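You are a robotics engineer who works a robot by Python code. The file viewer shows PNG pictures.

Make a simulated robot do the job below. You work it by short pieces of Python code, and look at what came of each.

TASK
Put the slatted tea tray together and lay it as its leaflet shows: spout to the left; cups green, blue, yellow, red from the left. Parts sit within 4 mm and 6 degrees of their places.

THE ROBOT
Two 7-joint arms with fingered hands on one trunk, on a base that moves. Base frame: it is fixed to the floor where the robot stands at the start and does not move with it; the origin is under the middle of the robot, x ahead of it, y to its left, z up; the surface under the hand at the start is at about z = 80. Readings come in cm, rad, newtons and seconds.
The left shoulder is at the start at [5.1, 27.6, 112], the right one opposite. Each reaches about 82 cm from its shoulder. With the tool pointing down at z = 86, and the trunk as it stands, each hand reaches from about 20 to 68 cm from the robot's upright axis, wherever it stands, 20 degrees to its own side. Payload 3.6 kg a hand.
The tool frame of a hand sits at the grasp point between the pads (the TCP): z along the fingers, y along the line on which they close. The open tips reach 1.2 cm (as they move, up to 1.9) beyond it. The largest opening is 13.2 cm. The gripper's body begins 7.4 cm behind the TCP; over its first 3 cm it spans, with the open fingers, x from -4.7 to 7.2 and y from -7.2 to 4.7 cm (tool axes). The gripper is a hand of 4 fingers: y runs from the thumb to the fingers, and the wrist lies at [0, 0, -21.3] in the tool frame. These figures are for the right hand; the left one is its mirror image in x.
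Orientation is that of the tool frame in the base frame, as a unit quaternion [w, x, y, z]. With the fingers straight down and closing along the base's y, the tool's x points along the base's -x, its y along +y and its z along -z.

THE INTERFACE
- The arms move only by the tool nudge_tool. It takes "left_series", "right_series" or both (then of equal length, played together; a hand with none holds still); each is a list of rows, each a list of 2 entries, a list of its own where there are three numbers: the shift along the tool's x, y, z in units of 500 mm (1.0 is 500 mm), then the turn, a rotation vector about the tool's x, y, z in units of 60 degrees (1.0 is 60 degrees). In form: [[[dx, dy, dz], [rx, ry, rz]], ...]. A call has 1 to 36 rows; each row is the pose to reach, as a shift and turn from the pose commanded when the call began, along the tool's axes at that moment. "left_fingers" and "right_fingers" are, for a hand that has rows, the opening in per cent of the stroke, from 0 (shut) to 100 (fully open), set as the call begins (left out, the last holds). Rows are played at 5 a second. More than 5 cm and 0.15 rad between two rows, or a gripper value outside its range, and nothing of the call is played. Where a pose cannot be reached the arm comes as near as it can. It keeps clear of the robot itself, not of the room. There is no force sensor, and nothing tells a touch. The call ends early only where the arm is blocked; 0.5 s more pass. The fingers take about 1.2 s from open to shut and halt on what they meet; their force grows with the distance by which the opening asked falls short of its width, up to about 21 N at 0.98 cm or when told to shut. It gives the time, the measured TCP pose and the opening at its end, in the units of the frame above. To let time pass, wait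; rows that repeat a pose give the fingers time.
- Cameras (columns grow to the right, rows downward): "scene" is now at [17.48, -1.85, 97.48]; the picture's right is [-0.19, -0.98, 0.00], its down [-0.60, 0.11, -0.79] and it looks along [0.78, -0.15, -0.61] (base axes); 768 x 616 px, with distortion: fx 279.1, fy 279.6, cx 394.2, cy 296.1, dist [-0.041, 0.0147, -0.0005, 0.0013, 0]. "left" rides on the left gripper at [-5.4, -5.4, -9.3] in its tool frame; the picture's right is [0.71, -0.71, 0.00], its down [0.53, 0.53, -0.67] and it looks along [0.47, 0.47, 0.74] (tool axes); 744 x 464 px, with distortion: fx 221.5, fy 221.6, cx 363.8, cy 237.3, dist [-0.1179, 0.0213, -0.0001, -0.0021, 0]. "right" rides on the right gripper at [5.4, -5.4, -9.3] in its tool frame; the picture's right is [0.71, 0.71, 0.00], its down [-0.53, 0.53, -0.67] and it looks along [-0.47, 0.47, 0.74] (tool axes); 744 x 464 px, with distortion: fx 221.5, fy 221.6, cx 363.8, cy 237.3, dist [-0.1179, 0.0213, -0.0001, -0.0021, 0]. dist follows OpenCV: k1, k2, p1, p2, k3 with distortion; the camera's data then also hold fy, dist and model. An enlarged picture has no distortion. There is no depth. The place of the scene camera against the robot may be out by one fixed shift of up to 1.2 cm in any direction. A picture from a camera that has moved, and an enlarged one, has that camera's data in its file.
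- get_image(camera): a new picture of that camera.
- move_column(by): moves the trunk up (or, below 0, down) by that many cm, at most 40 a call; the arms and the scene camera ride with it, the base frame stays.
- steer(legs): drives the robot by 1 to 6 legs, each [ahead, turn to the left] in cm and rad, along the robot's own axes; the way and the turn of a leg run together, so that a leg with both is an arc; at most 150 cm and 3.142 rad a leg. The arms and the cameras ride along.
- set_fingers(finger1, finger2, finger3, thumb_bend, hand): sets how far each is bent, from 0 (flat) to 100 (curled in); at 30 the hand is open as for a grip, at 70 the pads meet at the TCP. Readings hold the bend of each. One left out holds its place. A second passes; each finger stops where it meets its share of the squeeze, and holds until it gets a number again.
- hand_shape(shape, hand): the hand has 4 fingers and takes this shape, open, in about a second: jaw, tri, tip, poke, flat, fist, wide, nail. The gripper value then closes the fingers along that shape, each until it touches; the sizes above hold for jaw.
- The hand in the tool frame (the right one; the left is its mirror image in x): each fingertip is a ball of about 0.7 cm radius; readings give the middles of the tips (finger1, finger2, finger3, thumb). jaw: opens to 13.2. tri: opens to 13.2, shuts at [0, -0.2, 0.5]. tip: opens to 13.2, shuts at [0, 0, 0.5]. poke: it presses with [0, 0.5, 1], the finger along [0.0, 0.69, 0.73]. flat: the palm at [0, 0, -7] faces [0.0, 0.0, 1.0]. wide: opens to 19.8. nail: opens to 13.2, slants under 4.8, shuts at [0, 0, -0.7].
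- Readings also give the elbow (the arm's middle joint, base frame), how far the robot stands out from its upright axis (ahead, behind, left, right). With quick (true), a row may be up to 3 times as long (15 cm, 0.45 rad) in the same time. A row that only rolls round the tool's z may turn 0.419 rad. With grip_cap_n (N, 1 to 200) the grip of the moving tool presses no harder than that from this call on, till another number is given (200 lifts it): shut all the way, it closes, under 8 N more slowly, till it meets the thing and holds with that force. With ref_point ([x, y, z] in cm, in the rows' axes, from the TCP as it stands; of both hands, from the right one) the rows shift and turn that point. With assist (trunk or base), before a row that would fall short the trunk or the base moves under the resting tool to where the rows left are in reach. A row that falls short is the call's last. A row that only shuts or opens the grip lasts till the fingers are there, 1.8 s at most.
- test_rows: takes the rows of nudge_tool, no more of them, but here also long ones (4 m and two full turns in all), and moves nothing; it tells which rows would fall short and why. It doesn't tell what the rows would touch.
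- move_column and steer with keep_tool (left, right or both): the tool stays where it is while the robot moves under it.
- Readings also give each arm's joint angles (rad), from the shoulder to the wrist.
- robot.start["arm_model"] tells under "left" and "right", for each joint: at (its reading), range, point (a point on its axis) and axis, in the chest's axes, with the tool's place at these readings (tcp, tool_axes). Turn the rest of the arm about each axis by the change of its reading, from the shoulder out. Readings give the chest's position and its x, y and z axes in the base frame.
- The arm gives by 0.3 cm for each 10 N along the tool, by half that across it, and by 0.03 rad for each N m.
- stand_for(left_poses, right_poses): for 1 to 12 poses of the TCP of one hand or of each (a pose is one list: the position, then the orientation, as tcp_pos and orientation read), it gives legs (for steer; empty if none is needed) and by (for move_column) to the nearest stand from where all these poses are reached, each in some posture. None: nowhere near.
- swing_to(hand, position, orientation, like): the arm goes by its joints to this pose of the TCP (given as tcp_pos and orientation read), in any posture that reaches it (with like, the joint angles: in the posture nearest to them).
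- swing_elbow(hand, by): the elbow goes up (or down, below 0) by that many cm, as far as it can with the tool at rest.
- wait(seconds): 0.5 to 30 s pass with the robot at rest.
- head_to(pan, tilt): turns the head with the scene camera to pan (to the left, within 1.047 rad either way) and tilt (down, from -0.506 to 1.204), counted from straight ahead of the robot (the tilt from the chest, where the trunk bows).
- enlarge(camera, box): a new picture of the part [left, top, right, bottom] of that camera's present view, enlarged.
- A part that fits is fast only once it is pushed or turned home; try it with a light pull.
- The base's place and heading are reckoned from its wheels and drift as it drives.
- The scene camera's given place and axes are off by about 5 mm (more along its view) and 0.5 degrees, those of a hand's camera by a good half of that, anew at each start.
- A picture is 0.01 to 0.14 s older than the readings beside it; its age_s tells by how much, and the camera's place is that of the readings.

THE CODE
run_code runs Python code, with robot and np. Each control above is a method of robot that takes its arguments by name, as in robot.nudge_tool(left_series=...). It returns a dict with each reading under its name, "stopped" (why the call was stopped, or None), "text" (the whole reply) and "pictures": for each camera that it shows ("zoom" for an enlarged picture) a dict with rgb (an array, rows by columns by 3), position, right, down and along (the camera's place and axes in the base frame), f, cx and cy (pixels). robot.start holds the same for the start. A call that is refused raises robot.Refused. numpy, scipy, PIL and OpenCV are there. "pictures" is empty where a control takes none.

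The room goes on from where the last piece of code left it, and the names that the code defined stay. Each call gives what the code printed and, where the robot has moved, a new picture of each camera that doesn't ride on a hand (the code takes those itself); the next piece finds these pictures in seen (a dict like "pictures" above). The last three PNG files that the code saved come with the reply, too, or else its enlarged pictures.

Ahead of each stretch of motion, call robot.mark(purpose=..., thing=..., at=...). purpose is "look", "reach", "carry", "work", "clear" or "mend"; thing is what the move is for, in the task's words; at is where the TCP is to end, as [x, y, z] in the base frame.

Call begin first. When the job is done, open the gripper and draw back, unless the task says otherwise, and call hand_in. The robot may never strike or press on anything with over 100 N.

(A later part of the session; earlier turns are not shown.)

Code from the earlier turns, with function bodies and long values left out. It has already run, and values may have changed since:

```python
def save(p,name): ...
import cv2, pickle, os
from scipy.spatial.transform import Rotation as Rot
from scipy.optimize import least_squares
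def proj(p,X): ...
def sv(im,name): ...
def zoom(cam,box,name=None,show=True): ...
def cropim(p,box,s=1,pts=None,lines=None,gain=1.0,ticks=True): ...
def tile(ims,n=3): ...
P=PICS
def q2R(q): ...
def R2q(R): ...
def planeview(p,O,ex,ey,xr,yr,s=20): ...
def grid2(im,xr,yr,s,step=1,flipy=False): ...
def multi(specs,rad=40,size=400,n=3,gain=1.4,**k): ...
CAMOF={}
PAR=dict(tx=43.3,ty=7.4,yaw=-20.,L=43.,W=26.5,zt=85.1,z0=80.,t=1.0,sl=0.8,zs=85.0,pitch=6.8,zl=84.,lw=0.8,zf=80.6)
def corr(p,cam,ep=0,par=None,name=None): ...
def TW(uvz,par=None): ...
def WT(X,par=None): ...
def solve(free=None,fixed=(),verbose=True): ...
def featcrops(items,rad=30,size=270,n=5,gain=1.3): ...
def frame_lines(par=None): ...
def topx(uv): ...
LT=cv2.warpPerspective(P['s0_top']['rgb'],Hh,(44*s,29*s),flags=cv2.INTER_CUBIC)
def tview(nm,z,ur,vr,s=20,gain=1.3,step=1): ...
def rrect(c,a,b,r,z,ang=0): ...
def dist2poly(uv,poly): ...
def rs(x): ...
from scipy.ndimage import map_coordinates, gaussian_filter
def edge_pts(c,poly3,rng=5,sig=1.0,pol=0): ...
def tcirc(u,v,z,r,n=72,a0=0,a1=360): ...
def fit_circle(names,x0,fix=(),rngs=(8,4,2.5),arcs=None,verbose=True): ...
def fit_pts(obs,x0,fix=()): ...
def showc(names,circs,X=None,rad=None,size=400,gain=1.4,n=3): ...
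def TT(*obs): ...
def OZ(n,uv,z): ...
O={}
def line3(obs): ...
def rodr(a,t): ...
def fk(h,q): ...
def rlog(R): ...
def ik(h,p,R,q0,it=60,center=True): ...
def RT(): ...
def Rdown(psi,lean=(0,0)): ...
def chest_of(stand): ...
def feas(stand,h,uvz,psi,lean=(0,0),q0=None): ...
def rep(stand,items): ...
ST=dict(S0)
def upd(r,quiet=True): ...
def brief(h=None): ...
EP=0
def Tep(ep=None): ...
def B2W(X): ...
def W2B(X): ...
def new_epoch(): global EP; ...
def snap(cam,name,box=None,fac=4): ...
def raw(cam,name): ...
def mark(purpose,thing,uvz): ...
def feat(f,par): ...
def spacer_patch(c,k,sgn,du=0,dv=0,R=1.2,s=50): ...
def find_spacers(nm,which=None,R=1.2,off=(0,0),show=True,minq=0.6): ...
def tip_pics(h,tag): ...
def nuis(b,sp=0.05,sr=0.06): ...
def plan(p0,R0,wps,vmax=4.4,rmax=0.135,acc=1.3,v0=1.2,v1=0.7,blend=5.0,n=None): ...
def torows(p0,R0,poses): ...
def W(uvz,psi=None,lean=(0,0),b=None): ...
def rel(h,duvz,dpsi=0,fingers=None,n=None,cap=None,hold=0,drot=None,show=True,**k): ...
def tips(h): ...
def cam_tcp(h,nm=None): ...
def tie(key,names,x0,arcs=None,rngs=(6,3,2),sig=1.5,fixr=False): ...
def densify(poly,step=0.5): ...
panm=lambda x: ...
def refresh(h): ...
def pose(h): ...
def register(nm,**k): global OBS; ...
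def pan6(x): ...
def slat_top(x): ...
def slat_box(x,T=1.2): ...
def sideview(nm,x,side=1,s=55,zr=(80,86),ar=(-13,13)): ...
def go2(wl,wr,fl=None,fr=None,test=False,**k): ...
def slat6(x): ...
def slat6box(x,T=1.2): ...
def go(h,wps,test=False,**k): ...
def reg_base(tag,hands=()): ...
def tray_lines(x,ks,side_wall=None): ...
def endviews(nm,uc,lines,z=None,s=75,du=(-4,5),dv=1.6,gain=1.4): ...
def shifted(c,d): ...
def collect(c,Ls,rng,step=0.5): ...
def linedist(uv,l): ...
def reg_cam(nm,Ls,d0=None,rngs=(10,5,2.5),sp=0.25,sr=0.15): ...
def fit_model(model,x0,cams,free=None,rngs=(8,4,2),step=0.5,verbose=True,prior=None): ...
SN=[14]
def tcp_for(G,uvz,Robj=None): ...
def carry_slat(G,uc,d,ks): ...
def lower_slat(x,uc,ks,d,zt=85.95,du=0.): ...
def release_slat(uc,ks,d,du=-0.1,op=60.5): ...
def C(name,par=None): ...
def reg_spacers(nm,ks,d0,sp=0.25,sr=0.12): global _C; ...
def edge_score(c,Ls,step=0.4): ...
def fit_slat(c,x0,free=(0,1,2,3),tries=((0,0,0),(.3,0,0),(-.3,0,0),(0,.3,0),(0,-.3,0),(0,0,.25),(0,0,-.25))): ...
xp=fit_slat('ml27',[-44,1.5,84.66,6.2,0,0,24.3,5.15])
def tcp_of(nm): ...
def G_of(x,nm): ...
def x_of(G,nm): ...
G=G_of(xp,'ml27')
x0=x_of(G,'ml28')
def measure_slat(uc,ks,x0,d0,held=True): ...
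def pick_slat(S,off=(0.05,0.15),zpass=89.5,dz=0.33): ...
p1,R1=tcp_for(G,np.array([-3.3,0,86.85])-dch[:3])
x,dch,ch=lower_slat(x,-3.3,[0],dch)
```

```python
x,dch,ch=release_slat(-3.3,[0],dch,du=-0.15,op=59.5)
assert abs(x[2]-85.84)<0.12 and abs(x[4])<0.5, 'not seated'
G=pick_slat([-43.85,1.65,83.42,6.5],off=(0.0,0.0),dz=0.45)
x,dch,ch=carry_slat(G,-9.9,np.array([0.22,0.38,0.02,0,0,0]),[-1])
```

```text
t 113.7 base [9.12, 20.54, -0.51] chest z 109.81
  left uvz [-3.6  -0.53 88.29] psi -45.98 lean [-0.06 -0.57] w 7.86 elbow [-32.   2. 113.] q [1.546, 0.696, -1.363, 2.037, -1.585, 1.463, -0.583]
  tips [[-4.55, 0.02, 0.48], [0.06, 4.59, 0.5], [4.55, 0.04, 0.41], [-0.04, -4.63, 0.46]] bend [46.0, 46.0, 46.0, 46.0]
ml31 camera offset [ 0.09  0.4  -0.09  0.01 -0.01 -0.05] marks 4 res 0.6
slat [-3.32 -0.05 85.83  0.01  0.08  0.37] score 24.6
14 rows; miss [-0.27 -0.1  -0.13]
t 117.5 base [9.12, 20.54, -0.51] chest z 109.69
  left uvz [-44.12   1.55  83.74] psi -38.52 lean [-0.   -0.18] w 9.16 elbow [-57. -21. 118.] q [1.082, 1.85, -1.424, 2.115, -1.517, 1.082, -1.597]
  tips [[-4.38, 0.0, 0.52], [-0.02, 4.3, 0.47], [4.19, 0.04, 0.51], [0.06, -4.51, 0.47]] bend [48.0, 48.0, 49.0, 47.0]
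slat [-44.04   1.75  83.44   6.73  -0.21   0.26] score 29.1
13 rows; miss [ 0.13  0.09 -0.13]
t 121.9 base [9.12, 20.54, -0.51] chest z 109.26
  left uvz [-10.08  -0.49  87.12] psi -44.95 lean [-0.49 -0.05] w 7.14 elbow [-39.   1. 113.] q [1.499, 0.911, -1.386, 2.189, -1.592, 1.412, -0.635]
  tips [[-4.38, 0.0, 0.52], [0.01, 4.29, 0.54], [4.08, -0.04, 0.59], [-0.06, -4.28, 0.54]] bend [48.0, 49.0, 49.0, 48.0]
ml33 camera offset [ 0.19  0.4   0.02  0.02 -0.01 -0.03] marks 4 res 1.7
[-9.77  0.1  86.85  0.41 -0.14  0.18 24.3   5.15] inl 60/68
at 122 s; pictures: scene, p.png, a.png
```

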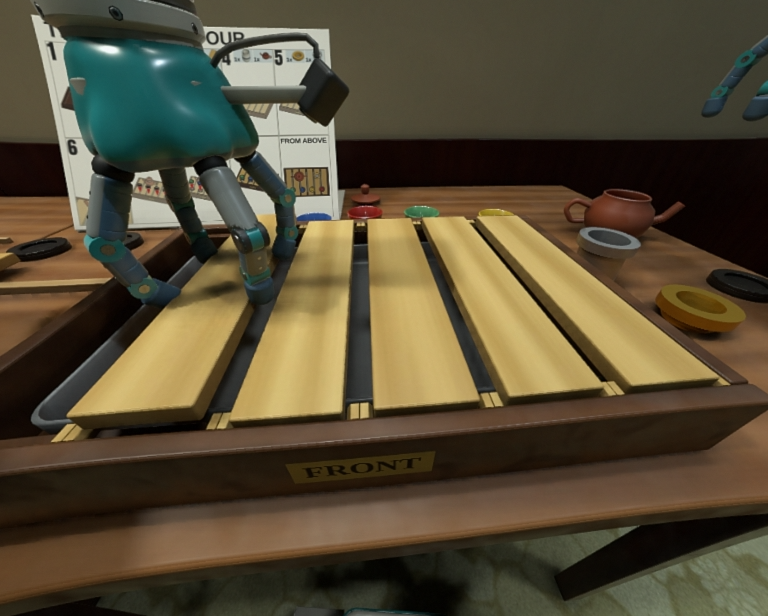

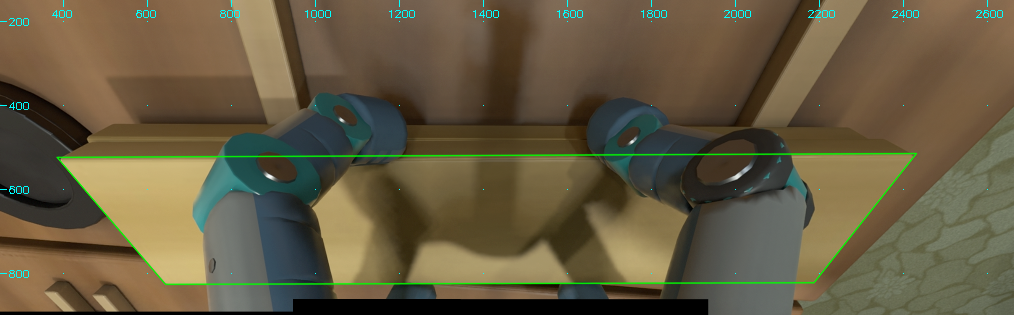

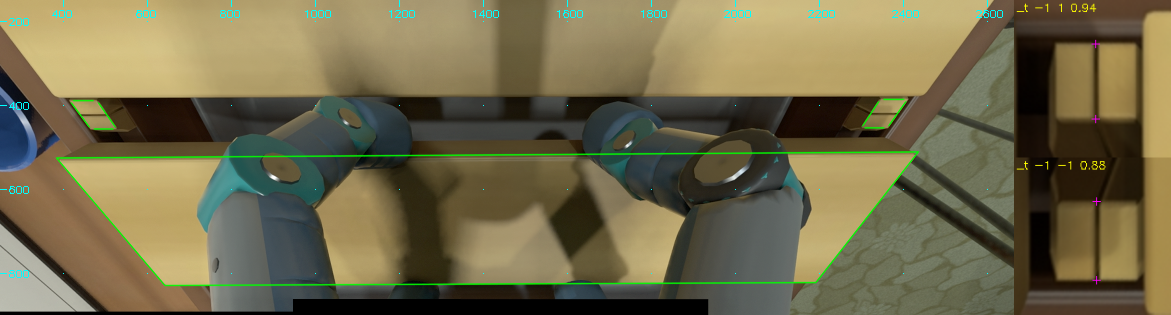

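```python
x,dch,ch=lower_slat(x,-9.9,[-1],dch)
assert x[2]<86.15 and abs(x[4])<0.8, 'not in'
x,dch,ch=release_slat(-9.9,[-1],dch,du=-0.12,op=60)
assert abs(x[2]-85.84)<0.12 and abs(x[4])<0.5, 'not seated'
G=pick_slat([-43.95,1.8,82.22,6.5],off=(0.0,0.0),dz=0.42)
x,dch,ch=carry_slat(G,-16.5,np.array([0.2,0.39,0.02,0,0,0]),[-2])
```

```text
t 123.2 base [9.12, 20.54, -0.51] chest z 109.26
  left uvz [-10.23  -0.47  86.36] psi -45.50 lean [-0.56 -0.44] w 7.14 elbow [-38.   1. 113.] q [1.484, 0.909, -1.398, 2.194, -1.621, 1.405, -0.637]
  tips [[-4.38, 0.0, 0.52], [0.01, 4.29, 0.54], [4.08, -0.04, 0.59], [-0.06, -4.28, 0.54]] bend [48.0, 49.0, 49.0, 48.0]
ml34 camera offset [ 0.22  0.29  0.01  0.03 -0.01  0.  ] marks 4 res 0.9
[-9.9   0.09 86.04 -0.05  0.11  0.09 24.3   5.15] inl 68/71
t 125.2 base [9.12, 20.54, -0.51] chest z 109.26
  left uvz [-10.47  -0.47  88.87] psi -45.42 lean [-0.53 -0.43] w 7.94 elbow [-39.   1. 114.] q [1.522, 0.935, -1.358, 2.201, -1.553, 1.435, -0.649]
  tips [[-4.59, -0.04, 0.51], [-0.01, 4.55, 0.48], [4.63, -0.03, 0.46], [-0.01, -4.68, 0.53]] bend [46.0, 46.0, 46.0, 46.0]
ml35 camera offset [ 0.21  0.36 -0.14 -0.   -0.01 -0.1 ] marks 4 res 0.7
slat [-9.92  0.06 85.84  0.07 -0.08  0.43] score 23.1
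13 rows; miss [ 0.3  -0.11  0.01]
t 128.2 base [9.12, 20.54, -0.51] chest z 109.91
  left uvz [-43.65   1.69  82.65] psi -38.43 lean [0.11 0.11] w 9.08 elbow [-57. -20. 118.] q [1.052, 1.813, -1.419, 2.101, -1.543, 1.07, -1.573]
  tips [[-4.22, -0.01, 0.48], [-0.08, 4.17, 0.48], [4.19, 0.01, 0.4], [0.05, -4.24, 0.55]] bend [49.0, 48.0, 49.0, 48.0]
slat [-43.62   1.88  82.33   6.93  -0.2    0.22] score 28.1
12 rows; miss [-0.02 -0.1  -0.16]
t 132.6 base [9.12, 20.54, -0.51] chest z 109.64
  left uvz [-16.78  -0.7   87.09] psi -45.55 lean [-0.45  0.17] w 7.12 elbow [-46.  -3. 114.] q [1.415, 1.141, -1.37, 2.306, -1.607, 1.389, -0.764]
  tips [[-4.22, -0.01, 0.48], [-0.08, 4.17, 0.48], [4.19, 0.01, 0.4], [0.05, -4.24, 0.55]] bend [49.0, 49.0, 49.0, 48.0]
ml37 camera offset [ 0.07  0.42 -0.06  0.03 -0.   -0.  ] marks 4 res 1.6
[-16.64  -0.11  86.64  -0.04  -0.28  -1.05  24.3    5.15] inl 62/66
at 133 s; pictures: scene, p.png, a.png
```

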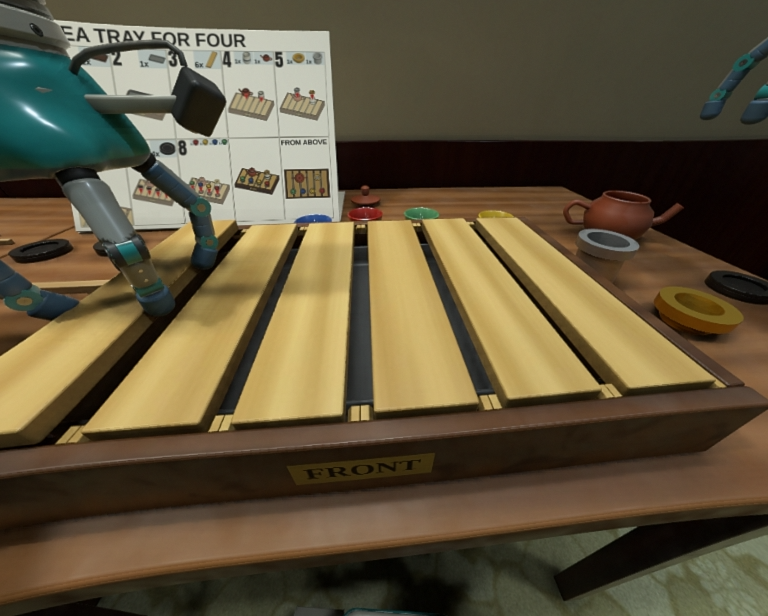

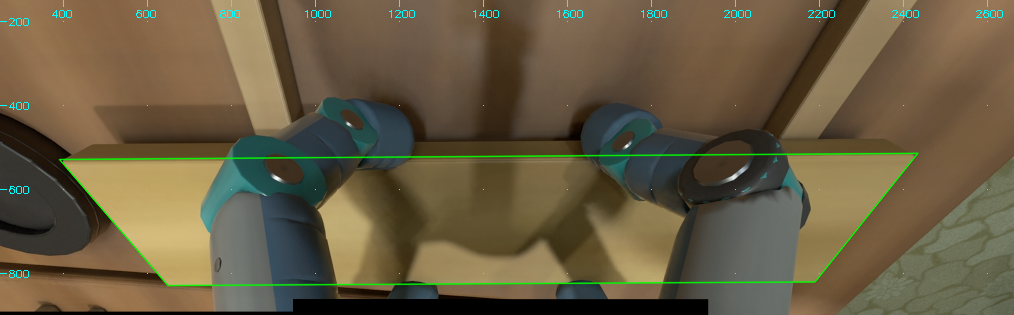

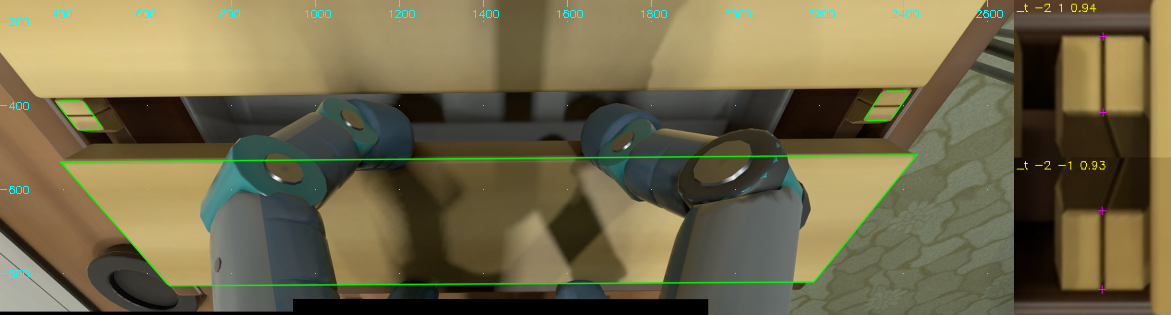

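```python
p0,R0=pose('left'); R1=Rot.from_rotvec(RT()@np.radians([0.15,2.3,0.0])).as_matrix()@R0
poses=[(p0+RT()@np.array([0.16,0.1,z-x[2]]),R1) for z in[86.72,86.6,86.35,86.17]]
upd(robot.nudge_tool(left_series=torows(p0,R0,poses))); brief('left'); tips('left')
x,dch,ch=measure_slat(-16.5,[-2],np.array([-16.5,0,86.2,0,0,0,24.3,5.15]),dch)
```

```text
t 133.9 base [9.12, 20.54, -0.51] chest z 109.64
  left uvz [-16.79  -0.45  86.61] psi -45.53 lean [ 2.14 -0.02] w 7.12 elbow [-44.  -2. 113.] q [1.428, 1.103, -1.388, 2.283, -1.614, 1.429, -0.747]
  tips [[-4.22, -0.01, 0.48], [-0.08, 4.17, 0.48], [4.19, 0.01, 0.4], [0.05, -4.24, 0.55]] bend [49.0, 49.0, 49.0, 48.0]
ml38 camera offset [ 0.14  0.42  0.05  0.02 -0.   -0.01] marks 4 res 1.1
[-16.59   0.2   86.32   0.33  -0.45   1.67  24.3    5.15] inl 54/57
at 134 s; pictures: scene, a.png
```

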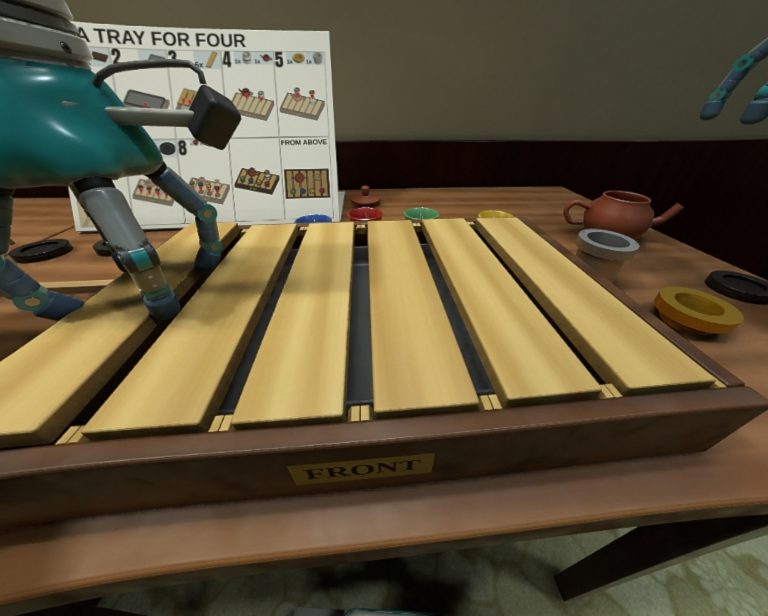

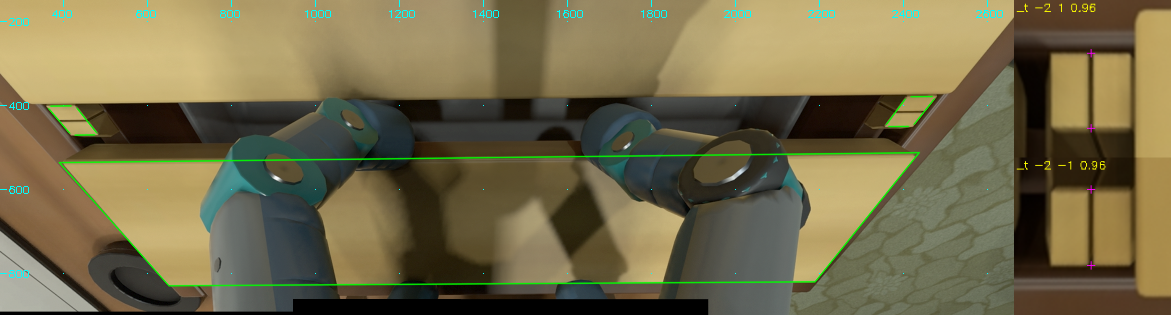

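```python
p0,R0=pose('left'); q=WT(p0); mark('clear','slat',[q[0],q[1],q[2]+2.4])
poses=[(p0+RT()@np.array([0.03,-0.08,z]),R0) for z in[-0.08,-0.08,0.0,0.35,1.2,2.4]]
upd(robot.nudge_tool(left_series=torows(p0,R0,poses),left_fingers=62)); brief('left'); tips('left')
x,dch,ch=measure_slat(-16.5,[-2],np.array([-16.5,0,85.85,0,0,0,24.3,5.15]),dch)
snap('scene','m40',[0,190,768,470],3); o,i=register('m40',which=[(k,-1) for k in range(-2,3)],minq=0.6); print(len(o))
solve(free=['Pm40_'+k for k in 'xyzabc'],verbose=False)
Ls=sum([slat_box([u,0,85.85,0,24.3,5.15])[:1] for u in np.arange(-16.5,17,6.6)],[])
c=C('m40'); sv(cropim(c,[0,0,c['rgb'].shape[1],c['rgb'].shape[0]],0.58,lines=Ls),'b.png')
```

```text
t 135.6 base [9.12, 20.54, -0.51] chest z 109.64
  left uvz [-16.71  -0.69  89.16] psi -45.54 lean [ 2.07 -0.09] w 8.09 elbow [-44.  -3. 115.] q [1.471, 1.122, -1.346, 2.295, -1.541, 1.463, -0.749]
  tips [[-4.72, -0.03, 0.44], [0.01, 4.66, 0.53], [4.66, -0.02, 0.47], [0.01, -4.85, 0.54]] bend [45.0, 46.0, 46.0, 45.0]
ml39 camera offset [ 0.16  0.54  0.02  0.02 -0.01 -0.03] marks 4 res 0.6
slat [-16.53  -0.06  85.82   0.09  -0.15  -0.38] score 22.1
10
at 136 s; pictures: scene, a.png, b.png
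```

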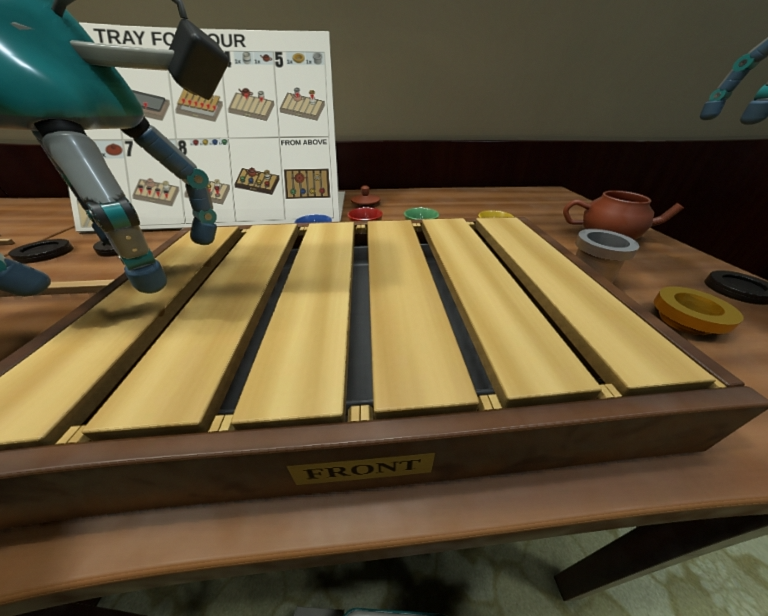

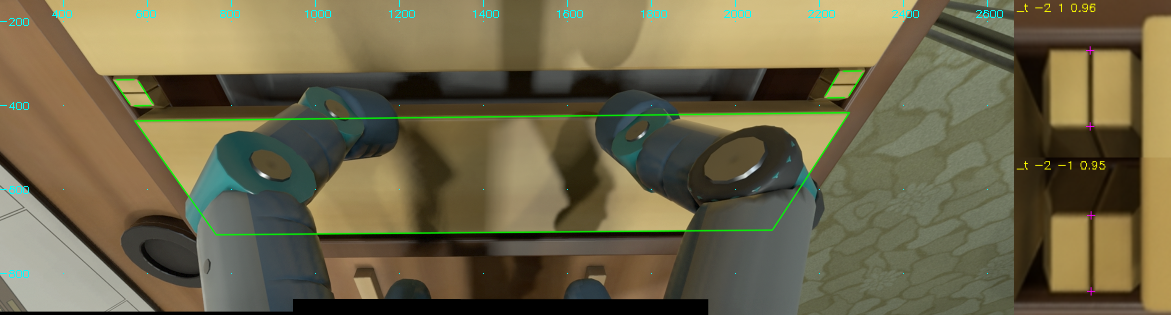

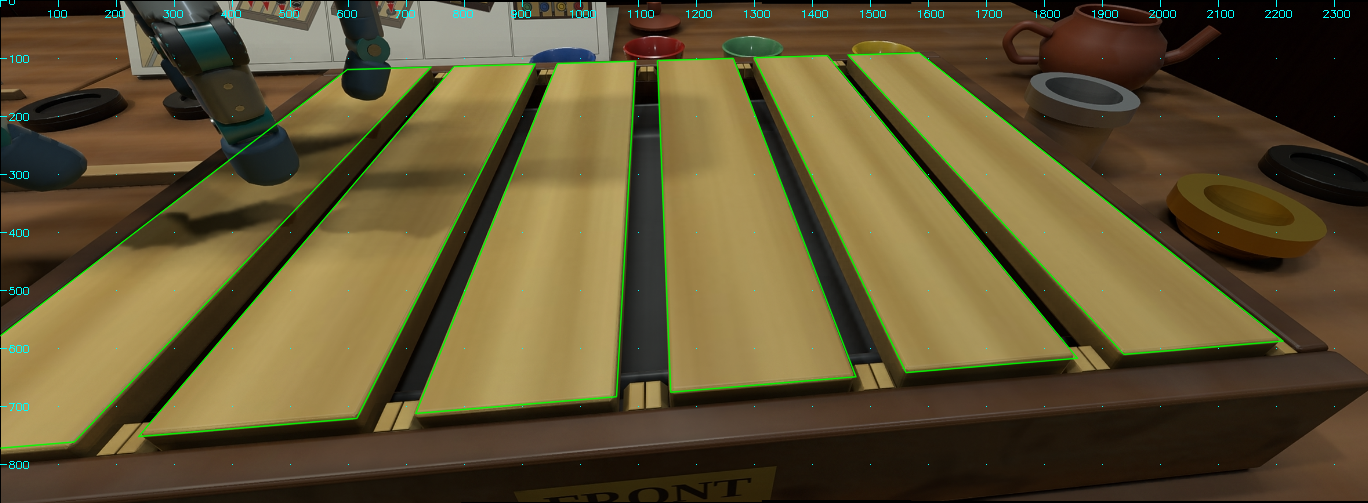

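```python
ZD=85.87
zz=zoom('scene',[268,152,346,215],'ztop',False)
g=zz['rgb'].astype('f4').mean(2); 
def quad_from(p,c0):
    c0=np.array(c0,float); lines=[]
    for i in range(4):
        a,b=c0[i],c0[(i+1)%4]; d=(b-a)/np.linalg.norm(b-a); n=np.array([d[1],-d[0]]); pts=[]
        for t in np.linspace(0.06,0.94,40):
            s=np.arange(-10,10,0.25); q=a+t*(b-a)+s[:,None]*n; v=map_coordinates(g,[q[:,1],q[:,0]],order=1); dv=gaussian_filter(v,3,order=1); pts.append(q[dv.argmax()])
        vx,vy,x0,y0=cv2.fitLine(np.array(pts,'f4'),cv2.DIST_HUBER,0,.01,.01).ravel(); lines.append(np.cross([x0,y0,1],[x0+vx,y0+vy,1]))
    return np.array([(lambda h:h[:2]/h[2])(np.cross(lines[i-1],lines[i])) for i in range(4)])
m=(g<90).astype('u1'); m=cv2.morphologyEx(m,cv2.MORPH_OPEN,np.ones((7,7),'u1')); cs,_=cv2.findContours(m,cv2.RETR_EXTERNAL,cv2.CHAIN_APPROX_NONE)
cs=[c for c in cs if cv2.pointPolygonTest(c,(384,307),False)>0]; c=cs[0][:,0].astype(float)
c0=[c[(c@[-1,-1]).argmax()],c[(c@[1,-1]).argmax()],c[(c@[1,1]).argmax()],c[(c@[-1,1]).argmax()]]
Q=quad_from(zz,c0); print(Q)
s=32; e=0.1
Hh=cv2.getPerspectiveTransform(Q.astype('f4'),topx(np.array([[-21-e,13.47+e],[21+e,13.47+e],[21+e,-13.47-e],[-21-e,-13.47-e]])))
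LT2=cv2.warpPerspective(zz['rgb'],Hh,(44*s,29*s),flags=cv2.INTER_CUBIC)
def darkring(im,u,v,r):
    gg=im.astype('f4').mean(2)
    for it in range(3):
        pts=[]
        for a in np.linspace(0,2*np.pi,60,endpoint=False):
            rr=np.arange(r-0.3,r+0.3,0.01); val=gaussian_filter(map_coordinates(gg,[(14.5-v-rr*np.sin(a))*s,(u+rr*np.cos(a)+22)*s],order=1),3); k=val.argmin(); pts.append([u+rr[k]*np.cos(a),v+rr[k]*np.sin(a)])
        pts=np.array(pts); u,v,r=least_squares(lambda y:np.hypot(*(pts-y[:2]).T)-y[2],[u,v,r],loss='cauchy',f_scale=0.03).x
    return np.round([u,v,r],2)
for im in(LT,LT2):
    print([darkring(im,*a).tolist() for a in[(-7,5.45,2.95),(9.9,5.45,1.8),(-13.75,-7.05,1.2),(-4.6,-7.05,1.2),(4.6,-7.05,1.2),(13.75,-7.05,1.2)]])
def heading(): return np.degrees(ST['robot x, y, heading'][2])+PAR['e%d_a'%EP]-PAR['yaw']
def pivot():
    a=ST['robot x, y, heading'][2]; return B2W([ST['robot x, y, heading'][0]+4.35*np.cos(a),ST['robot x, y, heading'][1]+4.35*np.sin(a),0])
def test_at(phi,h,wps,ahead=0):
    Rz=Rot.from_euler('z',heading()-phi,degrees=True).as_matrix(); c=pivot(); p0,R0=pose(h)
    a=np.radians(heading()+PAR['yaw']); f=np.array([np.cos(a),np.sin(a),0])
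    poses=[(Rz@(w[0]-c)+c-ahead*f,Rz@w[1]) for w in wps]
    r=robot.test_rows(**{h+'_series':torows(p0,R0,poses)}); print(phi,h,r['text'].split('\n')[0][:400])
for phi in(22,31):
    test_at(phi,'right',[W([38.9,18,95],25),W([38.9,18,84],25),W([38.9,18,93],25),W([15,10,93],-55),W([-7,5.45,93],-135),W([-7,5.45,89.5],-135),W([-7,5.45,96],-135),W([20,0,96],-70),W([43.4,-6,94],0),W([43.4,-6,86],0),W([43.4,-6,94],0),W([9.9,5.45,94],0),W([9.9,5.45,91.5],0),W([27.5,6.6,92],0),W([27.5,6.6,85],0)])
    test_at(phi,'right',[W([20,20,97],0),W([3,37.2,90],0,(10,-5)),W([.55,37.2,82.7],0,(10,-5))])
sv(cv2.resize(LT2,None,fx=0.4,fy=0.4),'a.png')
```

```text
[[160.801 172.046]
 [591.94  165.986]
 [610.032 444.511]
 [184.064 454.251]]
[[-7.02, 5.46, 2.94], [9.89, 5.45, 1.79], [-13.8, -7.03, 1.18], [-4.61, -7.04, 1.18], [4.58, -7.06, 1.18], [13.79, -7.07, 1.18]]
[[-6.99, 5.46, 2.93], [9.9, 5.46, 1.78], [-13.76, -7.01, 1.18], [-4.57, -7.01, 1.18], [4.61, -7.01, 1.18], [13.81, -7.01, 1.18]]
22 right right hand would fall short: row 9, 10, 11, 12 (row 9: joint 4, 6 at its end (1 is at the shoulder); short by 23.5 cm and 1.169 rad; another posture of the arm reaches the last pose; with assist the robot looks for a place from which the rows are in reach)
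22 right right hand would fall short: row 3 (row 3: the arm is stretched; short by 4.7 cm and 0.0 rad; the last pose is in reach with the trunk moved by -5.0 cm; with assist the robot looks for a place from which the rows are in reach)
31 right right hand would fall short: row 8, 9, 10, 11, 12 (row 8: joint 4, 6 at its end (1 is at the shoulder); short by 7.8 cm and 0.332 rad; another posture of the arm reaches the last pose; with assist the robot looks for a place from which the rows are in reach)
31 right every row is in reach
at 136 s; pictures: scene, a.png
```

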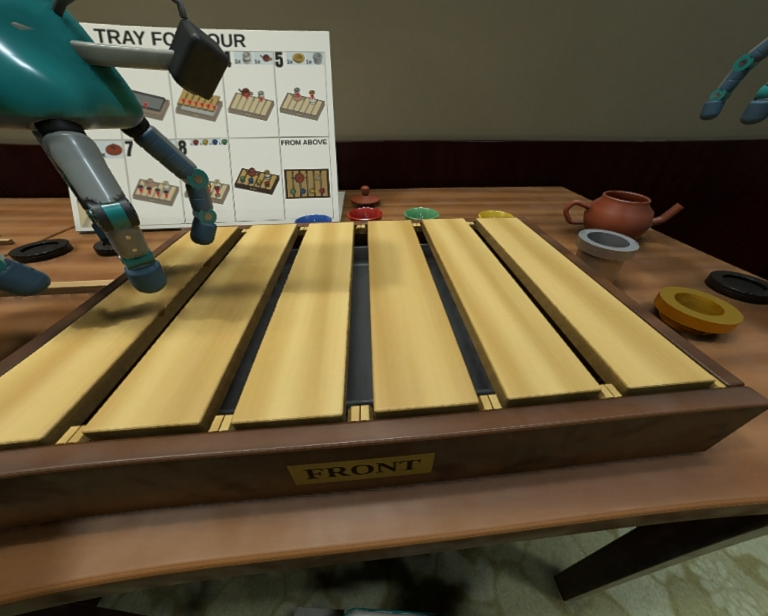

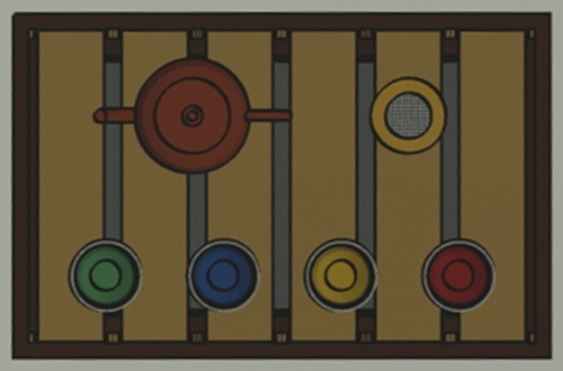

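```python
seq=[W([38.9,18,95],25),W([38.9,18,84],25),W([38.9,18,93],25),W([15,12,93],-55),W([-7,5.45,93],-135),W([-7,5.45,89.5],-135),W([-7,5.45,96],-135),W([20,6,96],-70),W([43.4,-4,94],0),W([43.4,-6,86],0),W([43.4,-6,94],0),W([28,4,94],0),W([9.9,5.45,94],0),W([9.9,5.45,91.5],0),W([9.9,5.45,97],0),W([27.5,6.6,95],0),W([27.5,6.6,85],0),W([27.5,6.6,100],0),W([-7,5.45,100],0),W([-7,5.45,93],0),W([-7,5.45,99],0),W([31.6,-2,99],0),W([31.6,-2,82.5],0),W([31.6,-2,97],0),W([9.9,5.45,97],0)]
for phi in(-8.5,0,5,10): test_at(phi,'right',seq)
sv(np.zeros((8,8,3),'u1'),'a.png')
```

```text
-8.5 right every row is in reach
0 right every row is in reach
5 right every row is in reach
10 right every row is in reach
at 136 s; pictures: scene, a.png
```

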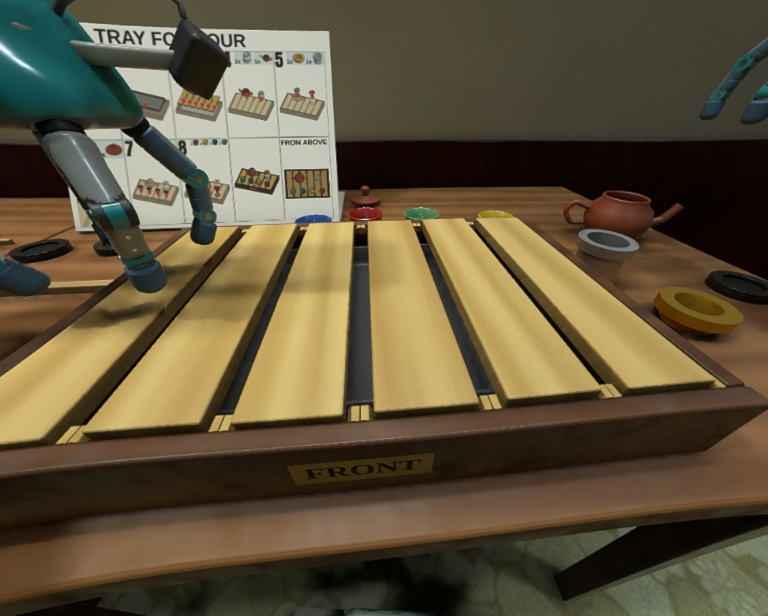

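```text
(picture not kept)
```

```python
test_at(heading(),'right',[W([15,12,93],-55),W([-8.2,5.2,93],-135),W([-8.2,5.2,89],-135),W([-8.2,5.2,101],-60)])
def rev_lines(c,u,v,prof):
    return [tcirc(u,v,z,r,48) for r,z in prof]
def profview(nm,u,v,s=45,rr=(-8.5,8.5),zr=(79.5,88),gain=1.5):
    c=C(nm); X=TW([u,v,0]); d=X-c['position']; d[2]=0; d/=np.linalg.norm(d); ex=np.array([d[1],-d[0],0])
    im=planeview(c,X,ex,[0,0,-1],rr,(-zr[1],-zr[0]),s); im=(255*(im/255.)**(1/gain)).astype('u1')
    return grid2(im,rr,(-zr[1],-zr[0]),s,1,flipy=True)
O['pot']=fit_circle(['mr8','m8','m1','m3'],[38.7,17.8,86.4,3.0],rngs=(3,2))
sv(tile([profview('m1',*O['pot'][:2],s=40),profview('m40',*O['pot'][:2],s=40),profview('m1',43.3,-6,s=40,zr=(79.5,88.5)),profview('m1',27.5,6.6,s=40)],2),'a.png')
sv(tile(showc(['mr8','m8','m1'],[O['pot']],size=330),3),'b.png')
```

```text
-8.46488013934091 right right hand would fall short: row 4 (row 4: the arm would meet the other arm; short by 8.6 cm and 0.942 rad; the last pose is in reach with the trunk moved by 10.0 cm; with assist the robot looks for a place from which the rows are in reach)
[38.8  18.05 86.41  3.07] inl 169/202
at 136 s; pictures: scene, a.png, b.png
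```

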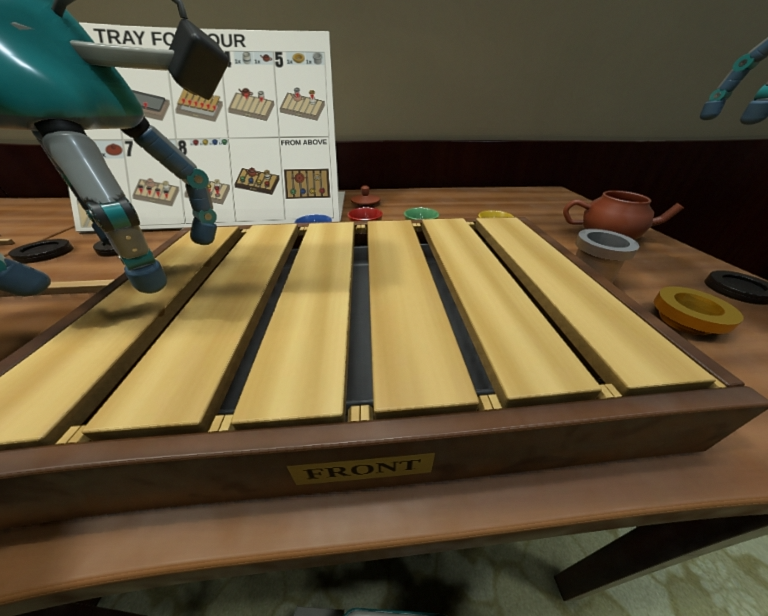

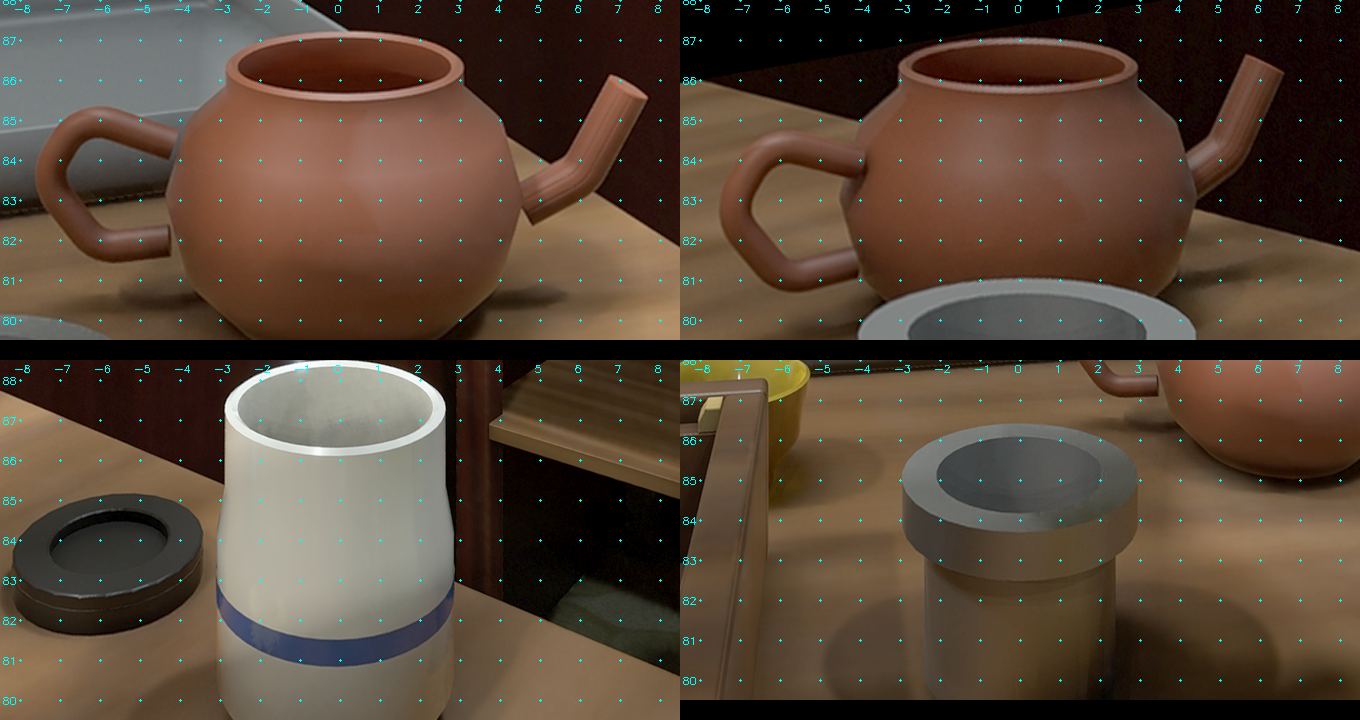

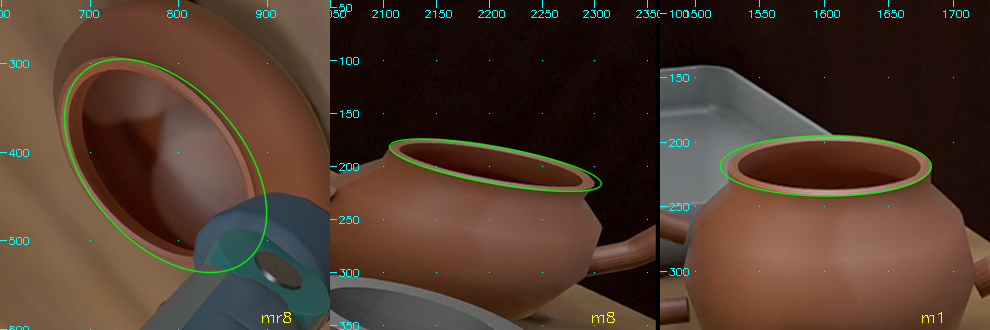

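```python
brief()
wl=[W([-18,0,95],None,b=4),W([-36,10,100],-45)]; wr=[W([38.9,18.0,93],23)]
go2(wl,wr,test=True)
mark('reach','teapot',[38.9,18.0,83.4])
go2(wl,wr,fl=58,fr=58); tips('right')
snap('right','mr41',[0,0,744,340],3); nuis('mr41')
sv(tview('mr41',86.4,(26,50),(6,28),36,step=1),'a.png')
save(P['mr41_raw'],'b.png')
```

```text
t 135.6 base [9.12, 20.54, -0.51] chest z 109.64
  left uvz [-16.71  -0.69  89.16] psi -45.54 lean [ 2.07 -0.09] w 8.09 elbow [-44.  -3. 115.] q [1.471, 1.122, -1.346, 2.295, -1.541, 1.463, -0.749]
  right uvz [46.18 11.26 97.1 ] psi 15.95 lean [0.01 0.07] w 11.5 elbow [ 52. -17. 114.] q [1.382, 1.141, -1.04, 1.286, 1.593, -1.737, -1.545]
9 rows every row is in reach
left fingertips at the last pose, as now bent (base frame): [[67.9, 32.6, 99.5], [70.2, 38.8, 99.5], [64.0, 41.1, 99.4], [61.6, 34.9, 99.4]]
right fingertips at the last pose, as now bent (base frame): [[40.6, -36.3, 92.4], [46.7, -29.6, 92.3], [53.3, -35.8, 92.4], [47.2, -42.5, 92.3]]
9 rows; miss [-0.17  0.13 -0.17] [-0.09  0.02 -0.14]
t 137.7 base [9.12, 20.54, -0.51] chest z 109.66
  left uvz [-36.17  10.13  99.83] psi -44.92 lean [-0.01 -0.  ] w 7.6 elbow [-53. -13. 119.] q [1.475, 1.592, -1.223, 1.861, -1.299, 1.613, -1.606]
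  right uvz [38.81 18.02 92.86] psi 22.78 lean [ 0.04 -0.02] w 11.5 elbow [ 45. -10. 111.] q [1.438, 0.833, -1.094, 1.0, 1.503, -1.676, -1.656]
  tips [[6.41, 0.01, 0.54], [0.06, 6.4, 0.63], [-6.35, -0.03, 0.55], [-0.03, -6.49, 0.59]] bend [35.0, 35.0, 35.0, 35.0]
at 138 s; pictures: scene, a.png, b.png
```

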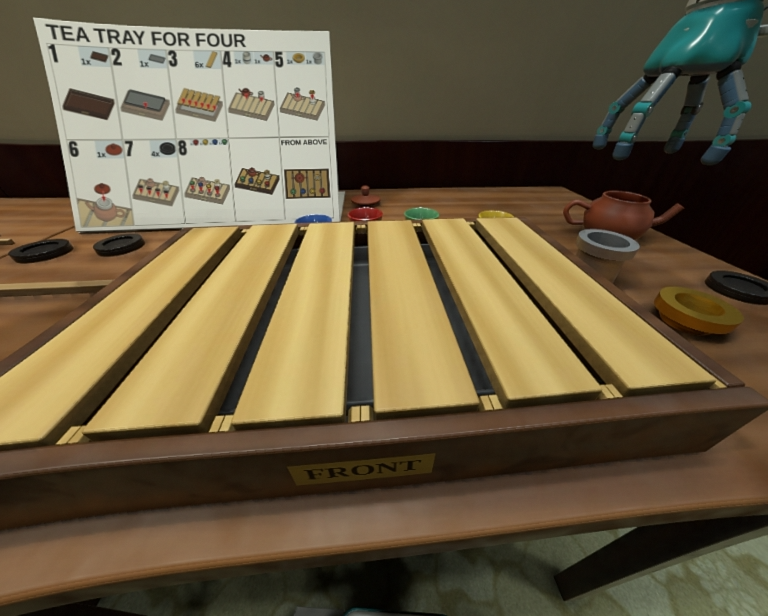

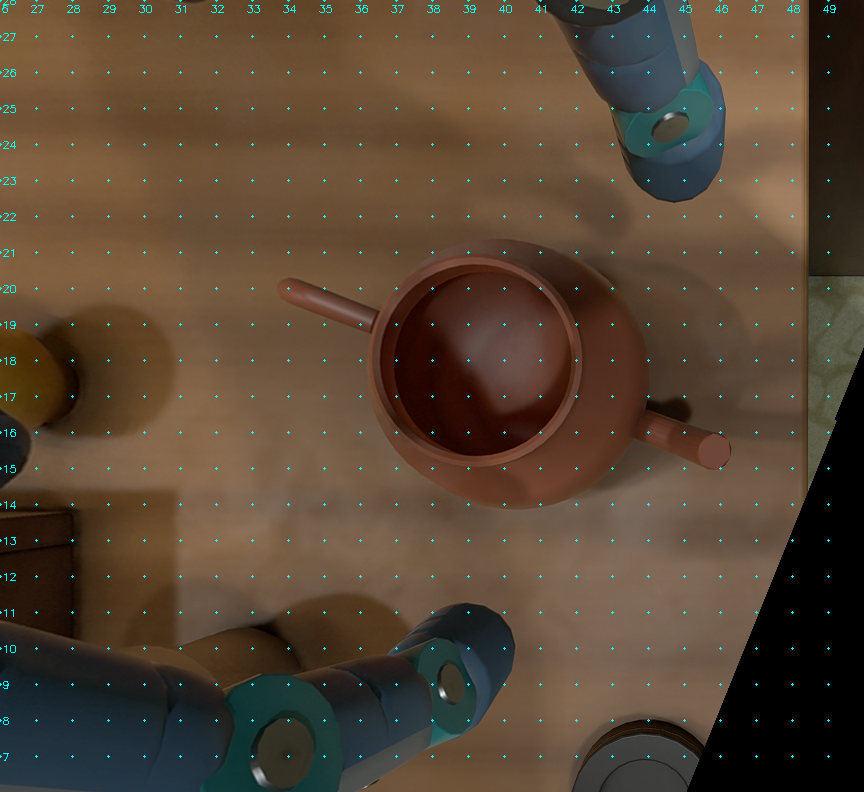

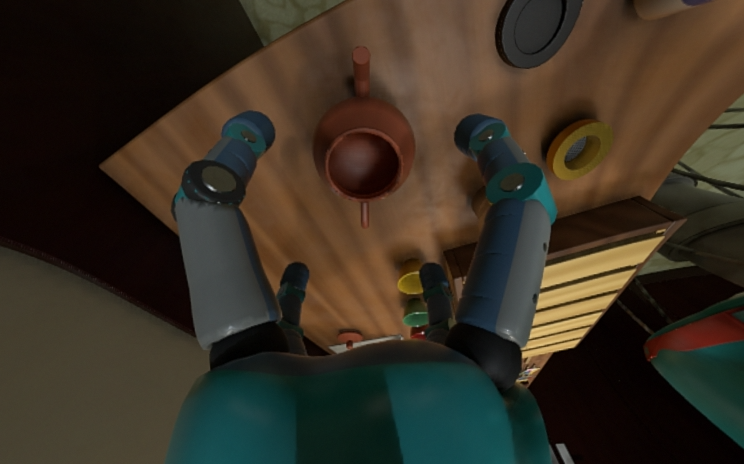

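```python
go('right',[W([39.08,18.02,83.35],23.9)],v1=0.4)
rel('right',[0,0,0],fingers=0,n=1,cap=16,show=False); t=tips('right'); brief('right')
snap('right','mr42',[180,20,550,300],3); nuis('mr42')
sv(tview('mr42',86.4,(30,48),(10,26),45,step=1),'a.png')
z=zoom('scene',[540,150,720,270],'z1')
```

```text
6 rows; miss [0.18 0.   0.03]
t 139.2 base [9.12, 20.54, -0.51] chest z 109.66
  right uvz [39.26 18.02 83.38] psi 23.78 lean [0.18 0.14] w 11.5 elbow [ 45. -11. 107.] q [1.292, 0.775, -1.11, 0.965, 1.435, -1.524, -1.702]
  tips [[4.63, 0.03, 0.54], [-0.02, 5.06, 0.5], [-4.95, 0.0, 0.53], [0.03, -4.61, 0.55]] bend [46.0, 43.0, 44.0, 44.0]
t 141.5 base [9.12, 20.54, -0.51] chest z 109.66
  right uvz [39.26 18.01 83.33] psi 23.76 lean [0.17 0.13] w 8.33 elbow [ 45. -10. 107.] q [1.292, 0.775, -1.11, 0.965, 1.433, -1.524, -1.7]
at 142 s; pictures: scene, a.png, z1.png
```

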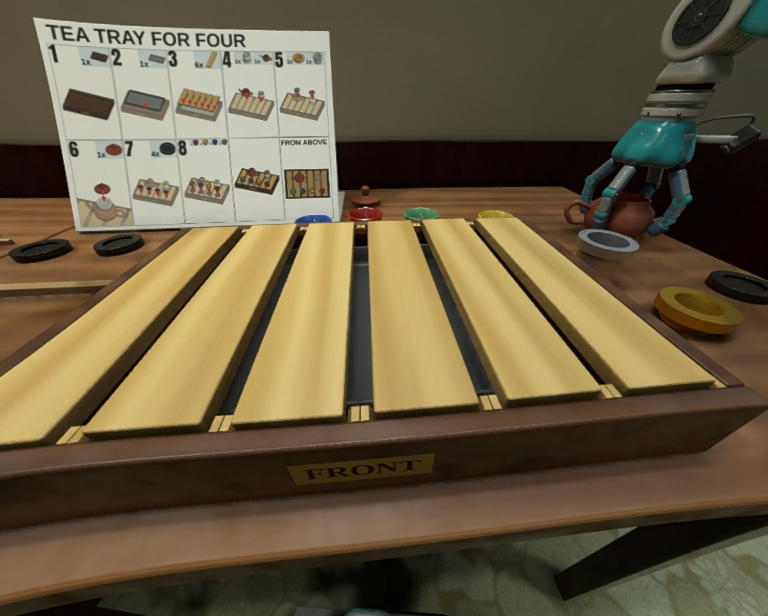

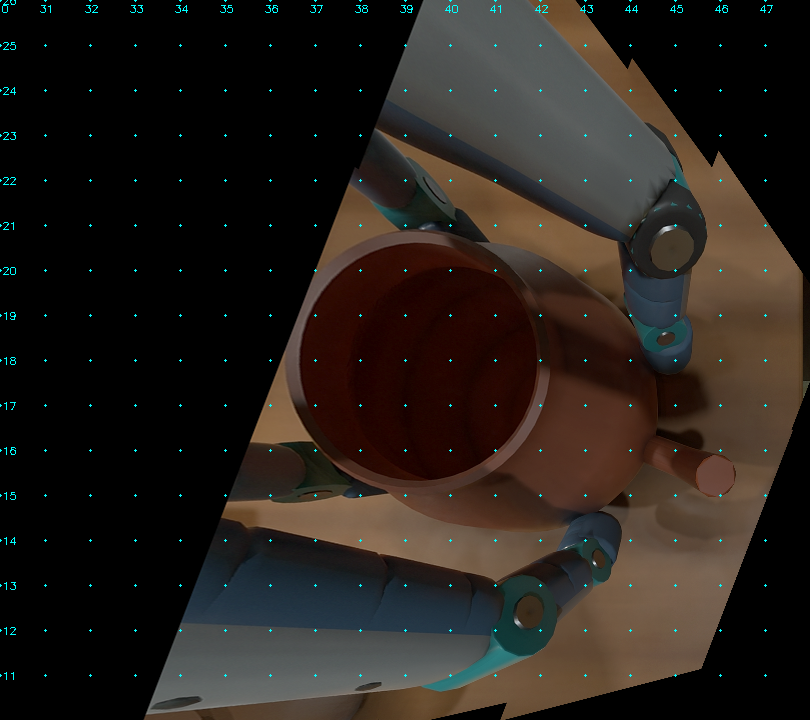

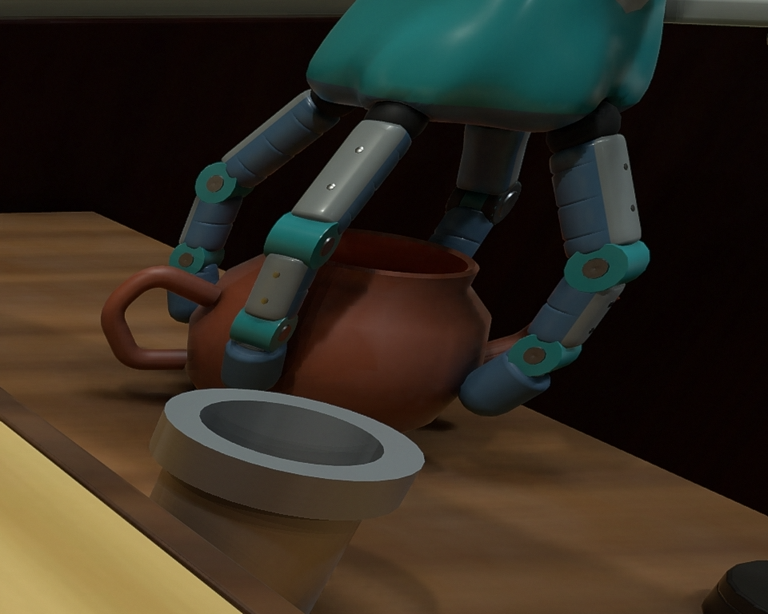

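```python
mark('carry','teapot',[-7.2,5.3,89.0])
wp=[W([39.2,18,92.5],20,b=2.5),W([16,11,92.5],-58,b=10),W([-7.2,5.3,92.5],-135.2,b=2.0),W([-7.2,5.3,89.9],-135.2)]
go('right',wp,v0=0.6,v1=0.5,rmax=0.14); tips('right')
snap('right','mr43',[60,0,680,330],3); nuis('mr43')
snap('scene','m43',[100,130,668,470],4); o,i=register('m43',which=[(k,-1) for k in range(-2,3)],minq=0.6); print(len(o))
solve(free=['Pm43_'+k for k in 'xyzabc'],verbose=False)
c=C('mr43'); sv(cropim(c,[0,0,c['rgb'].shape[1],c['rgb'].shape[0]],0.6,gain=1.2),'a.png')
sv(profview('m43',-7,5.46,s=60,rr=(-9,9),zr=(84,94)),'b.png')
```

```text
26 rows; miss [-0.04  0.02 -0.15]
t 147.2 base [9.12, 20.54, -0.51] chest z 109.66
  right uvz [-7.24  5.32 89.75] psi -134.73 lean [-0.04  0.04] w 7.63 elbow [ 19.  -6. 109.] q [1.613, -0.005, -1.133, 1.127, 1.414, -1.667, 2.058]
  tips [[4.32, 0.07, 0.56], [0.06, 4.87, 0.4], [-4.85, -0.05, 0.47], [0.02, -4.49, 0.53]] bend [48.0, 45.0, 45.0, 47.0]
8
at 147 s; pictures: scene, a.png, b.png
```

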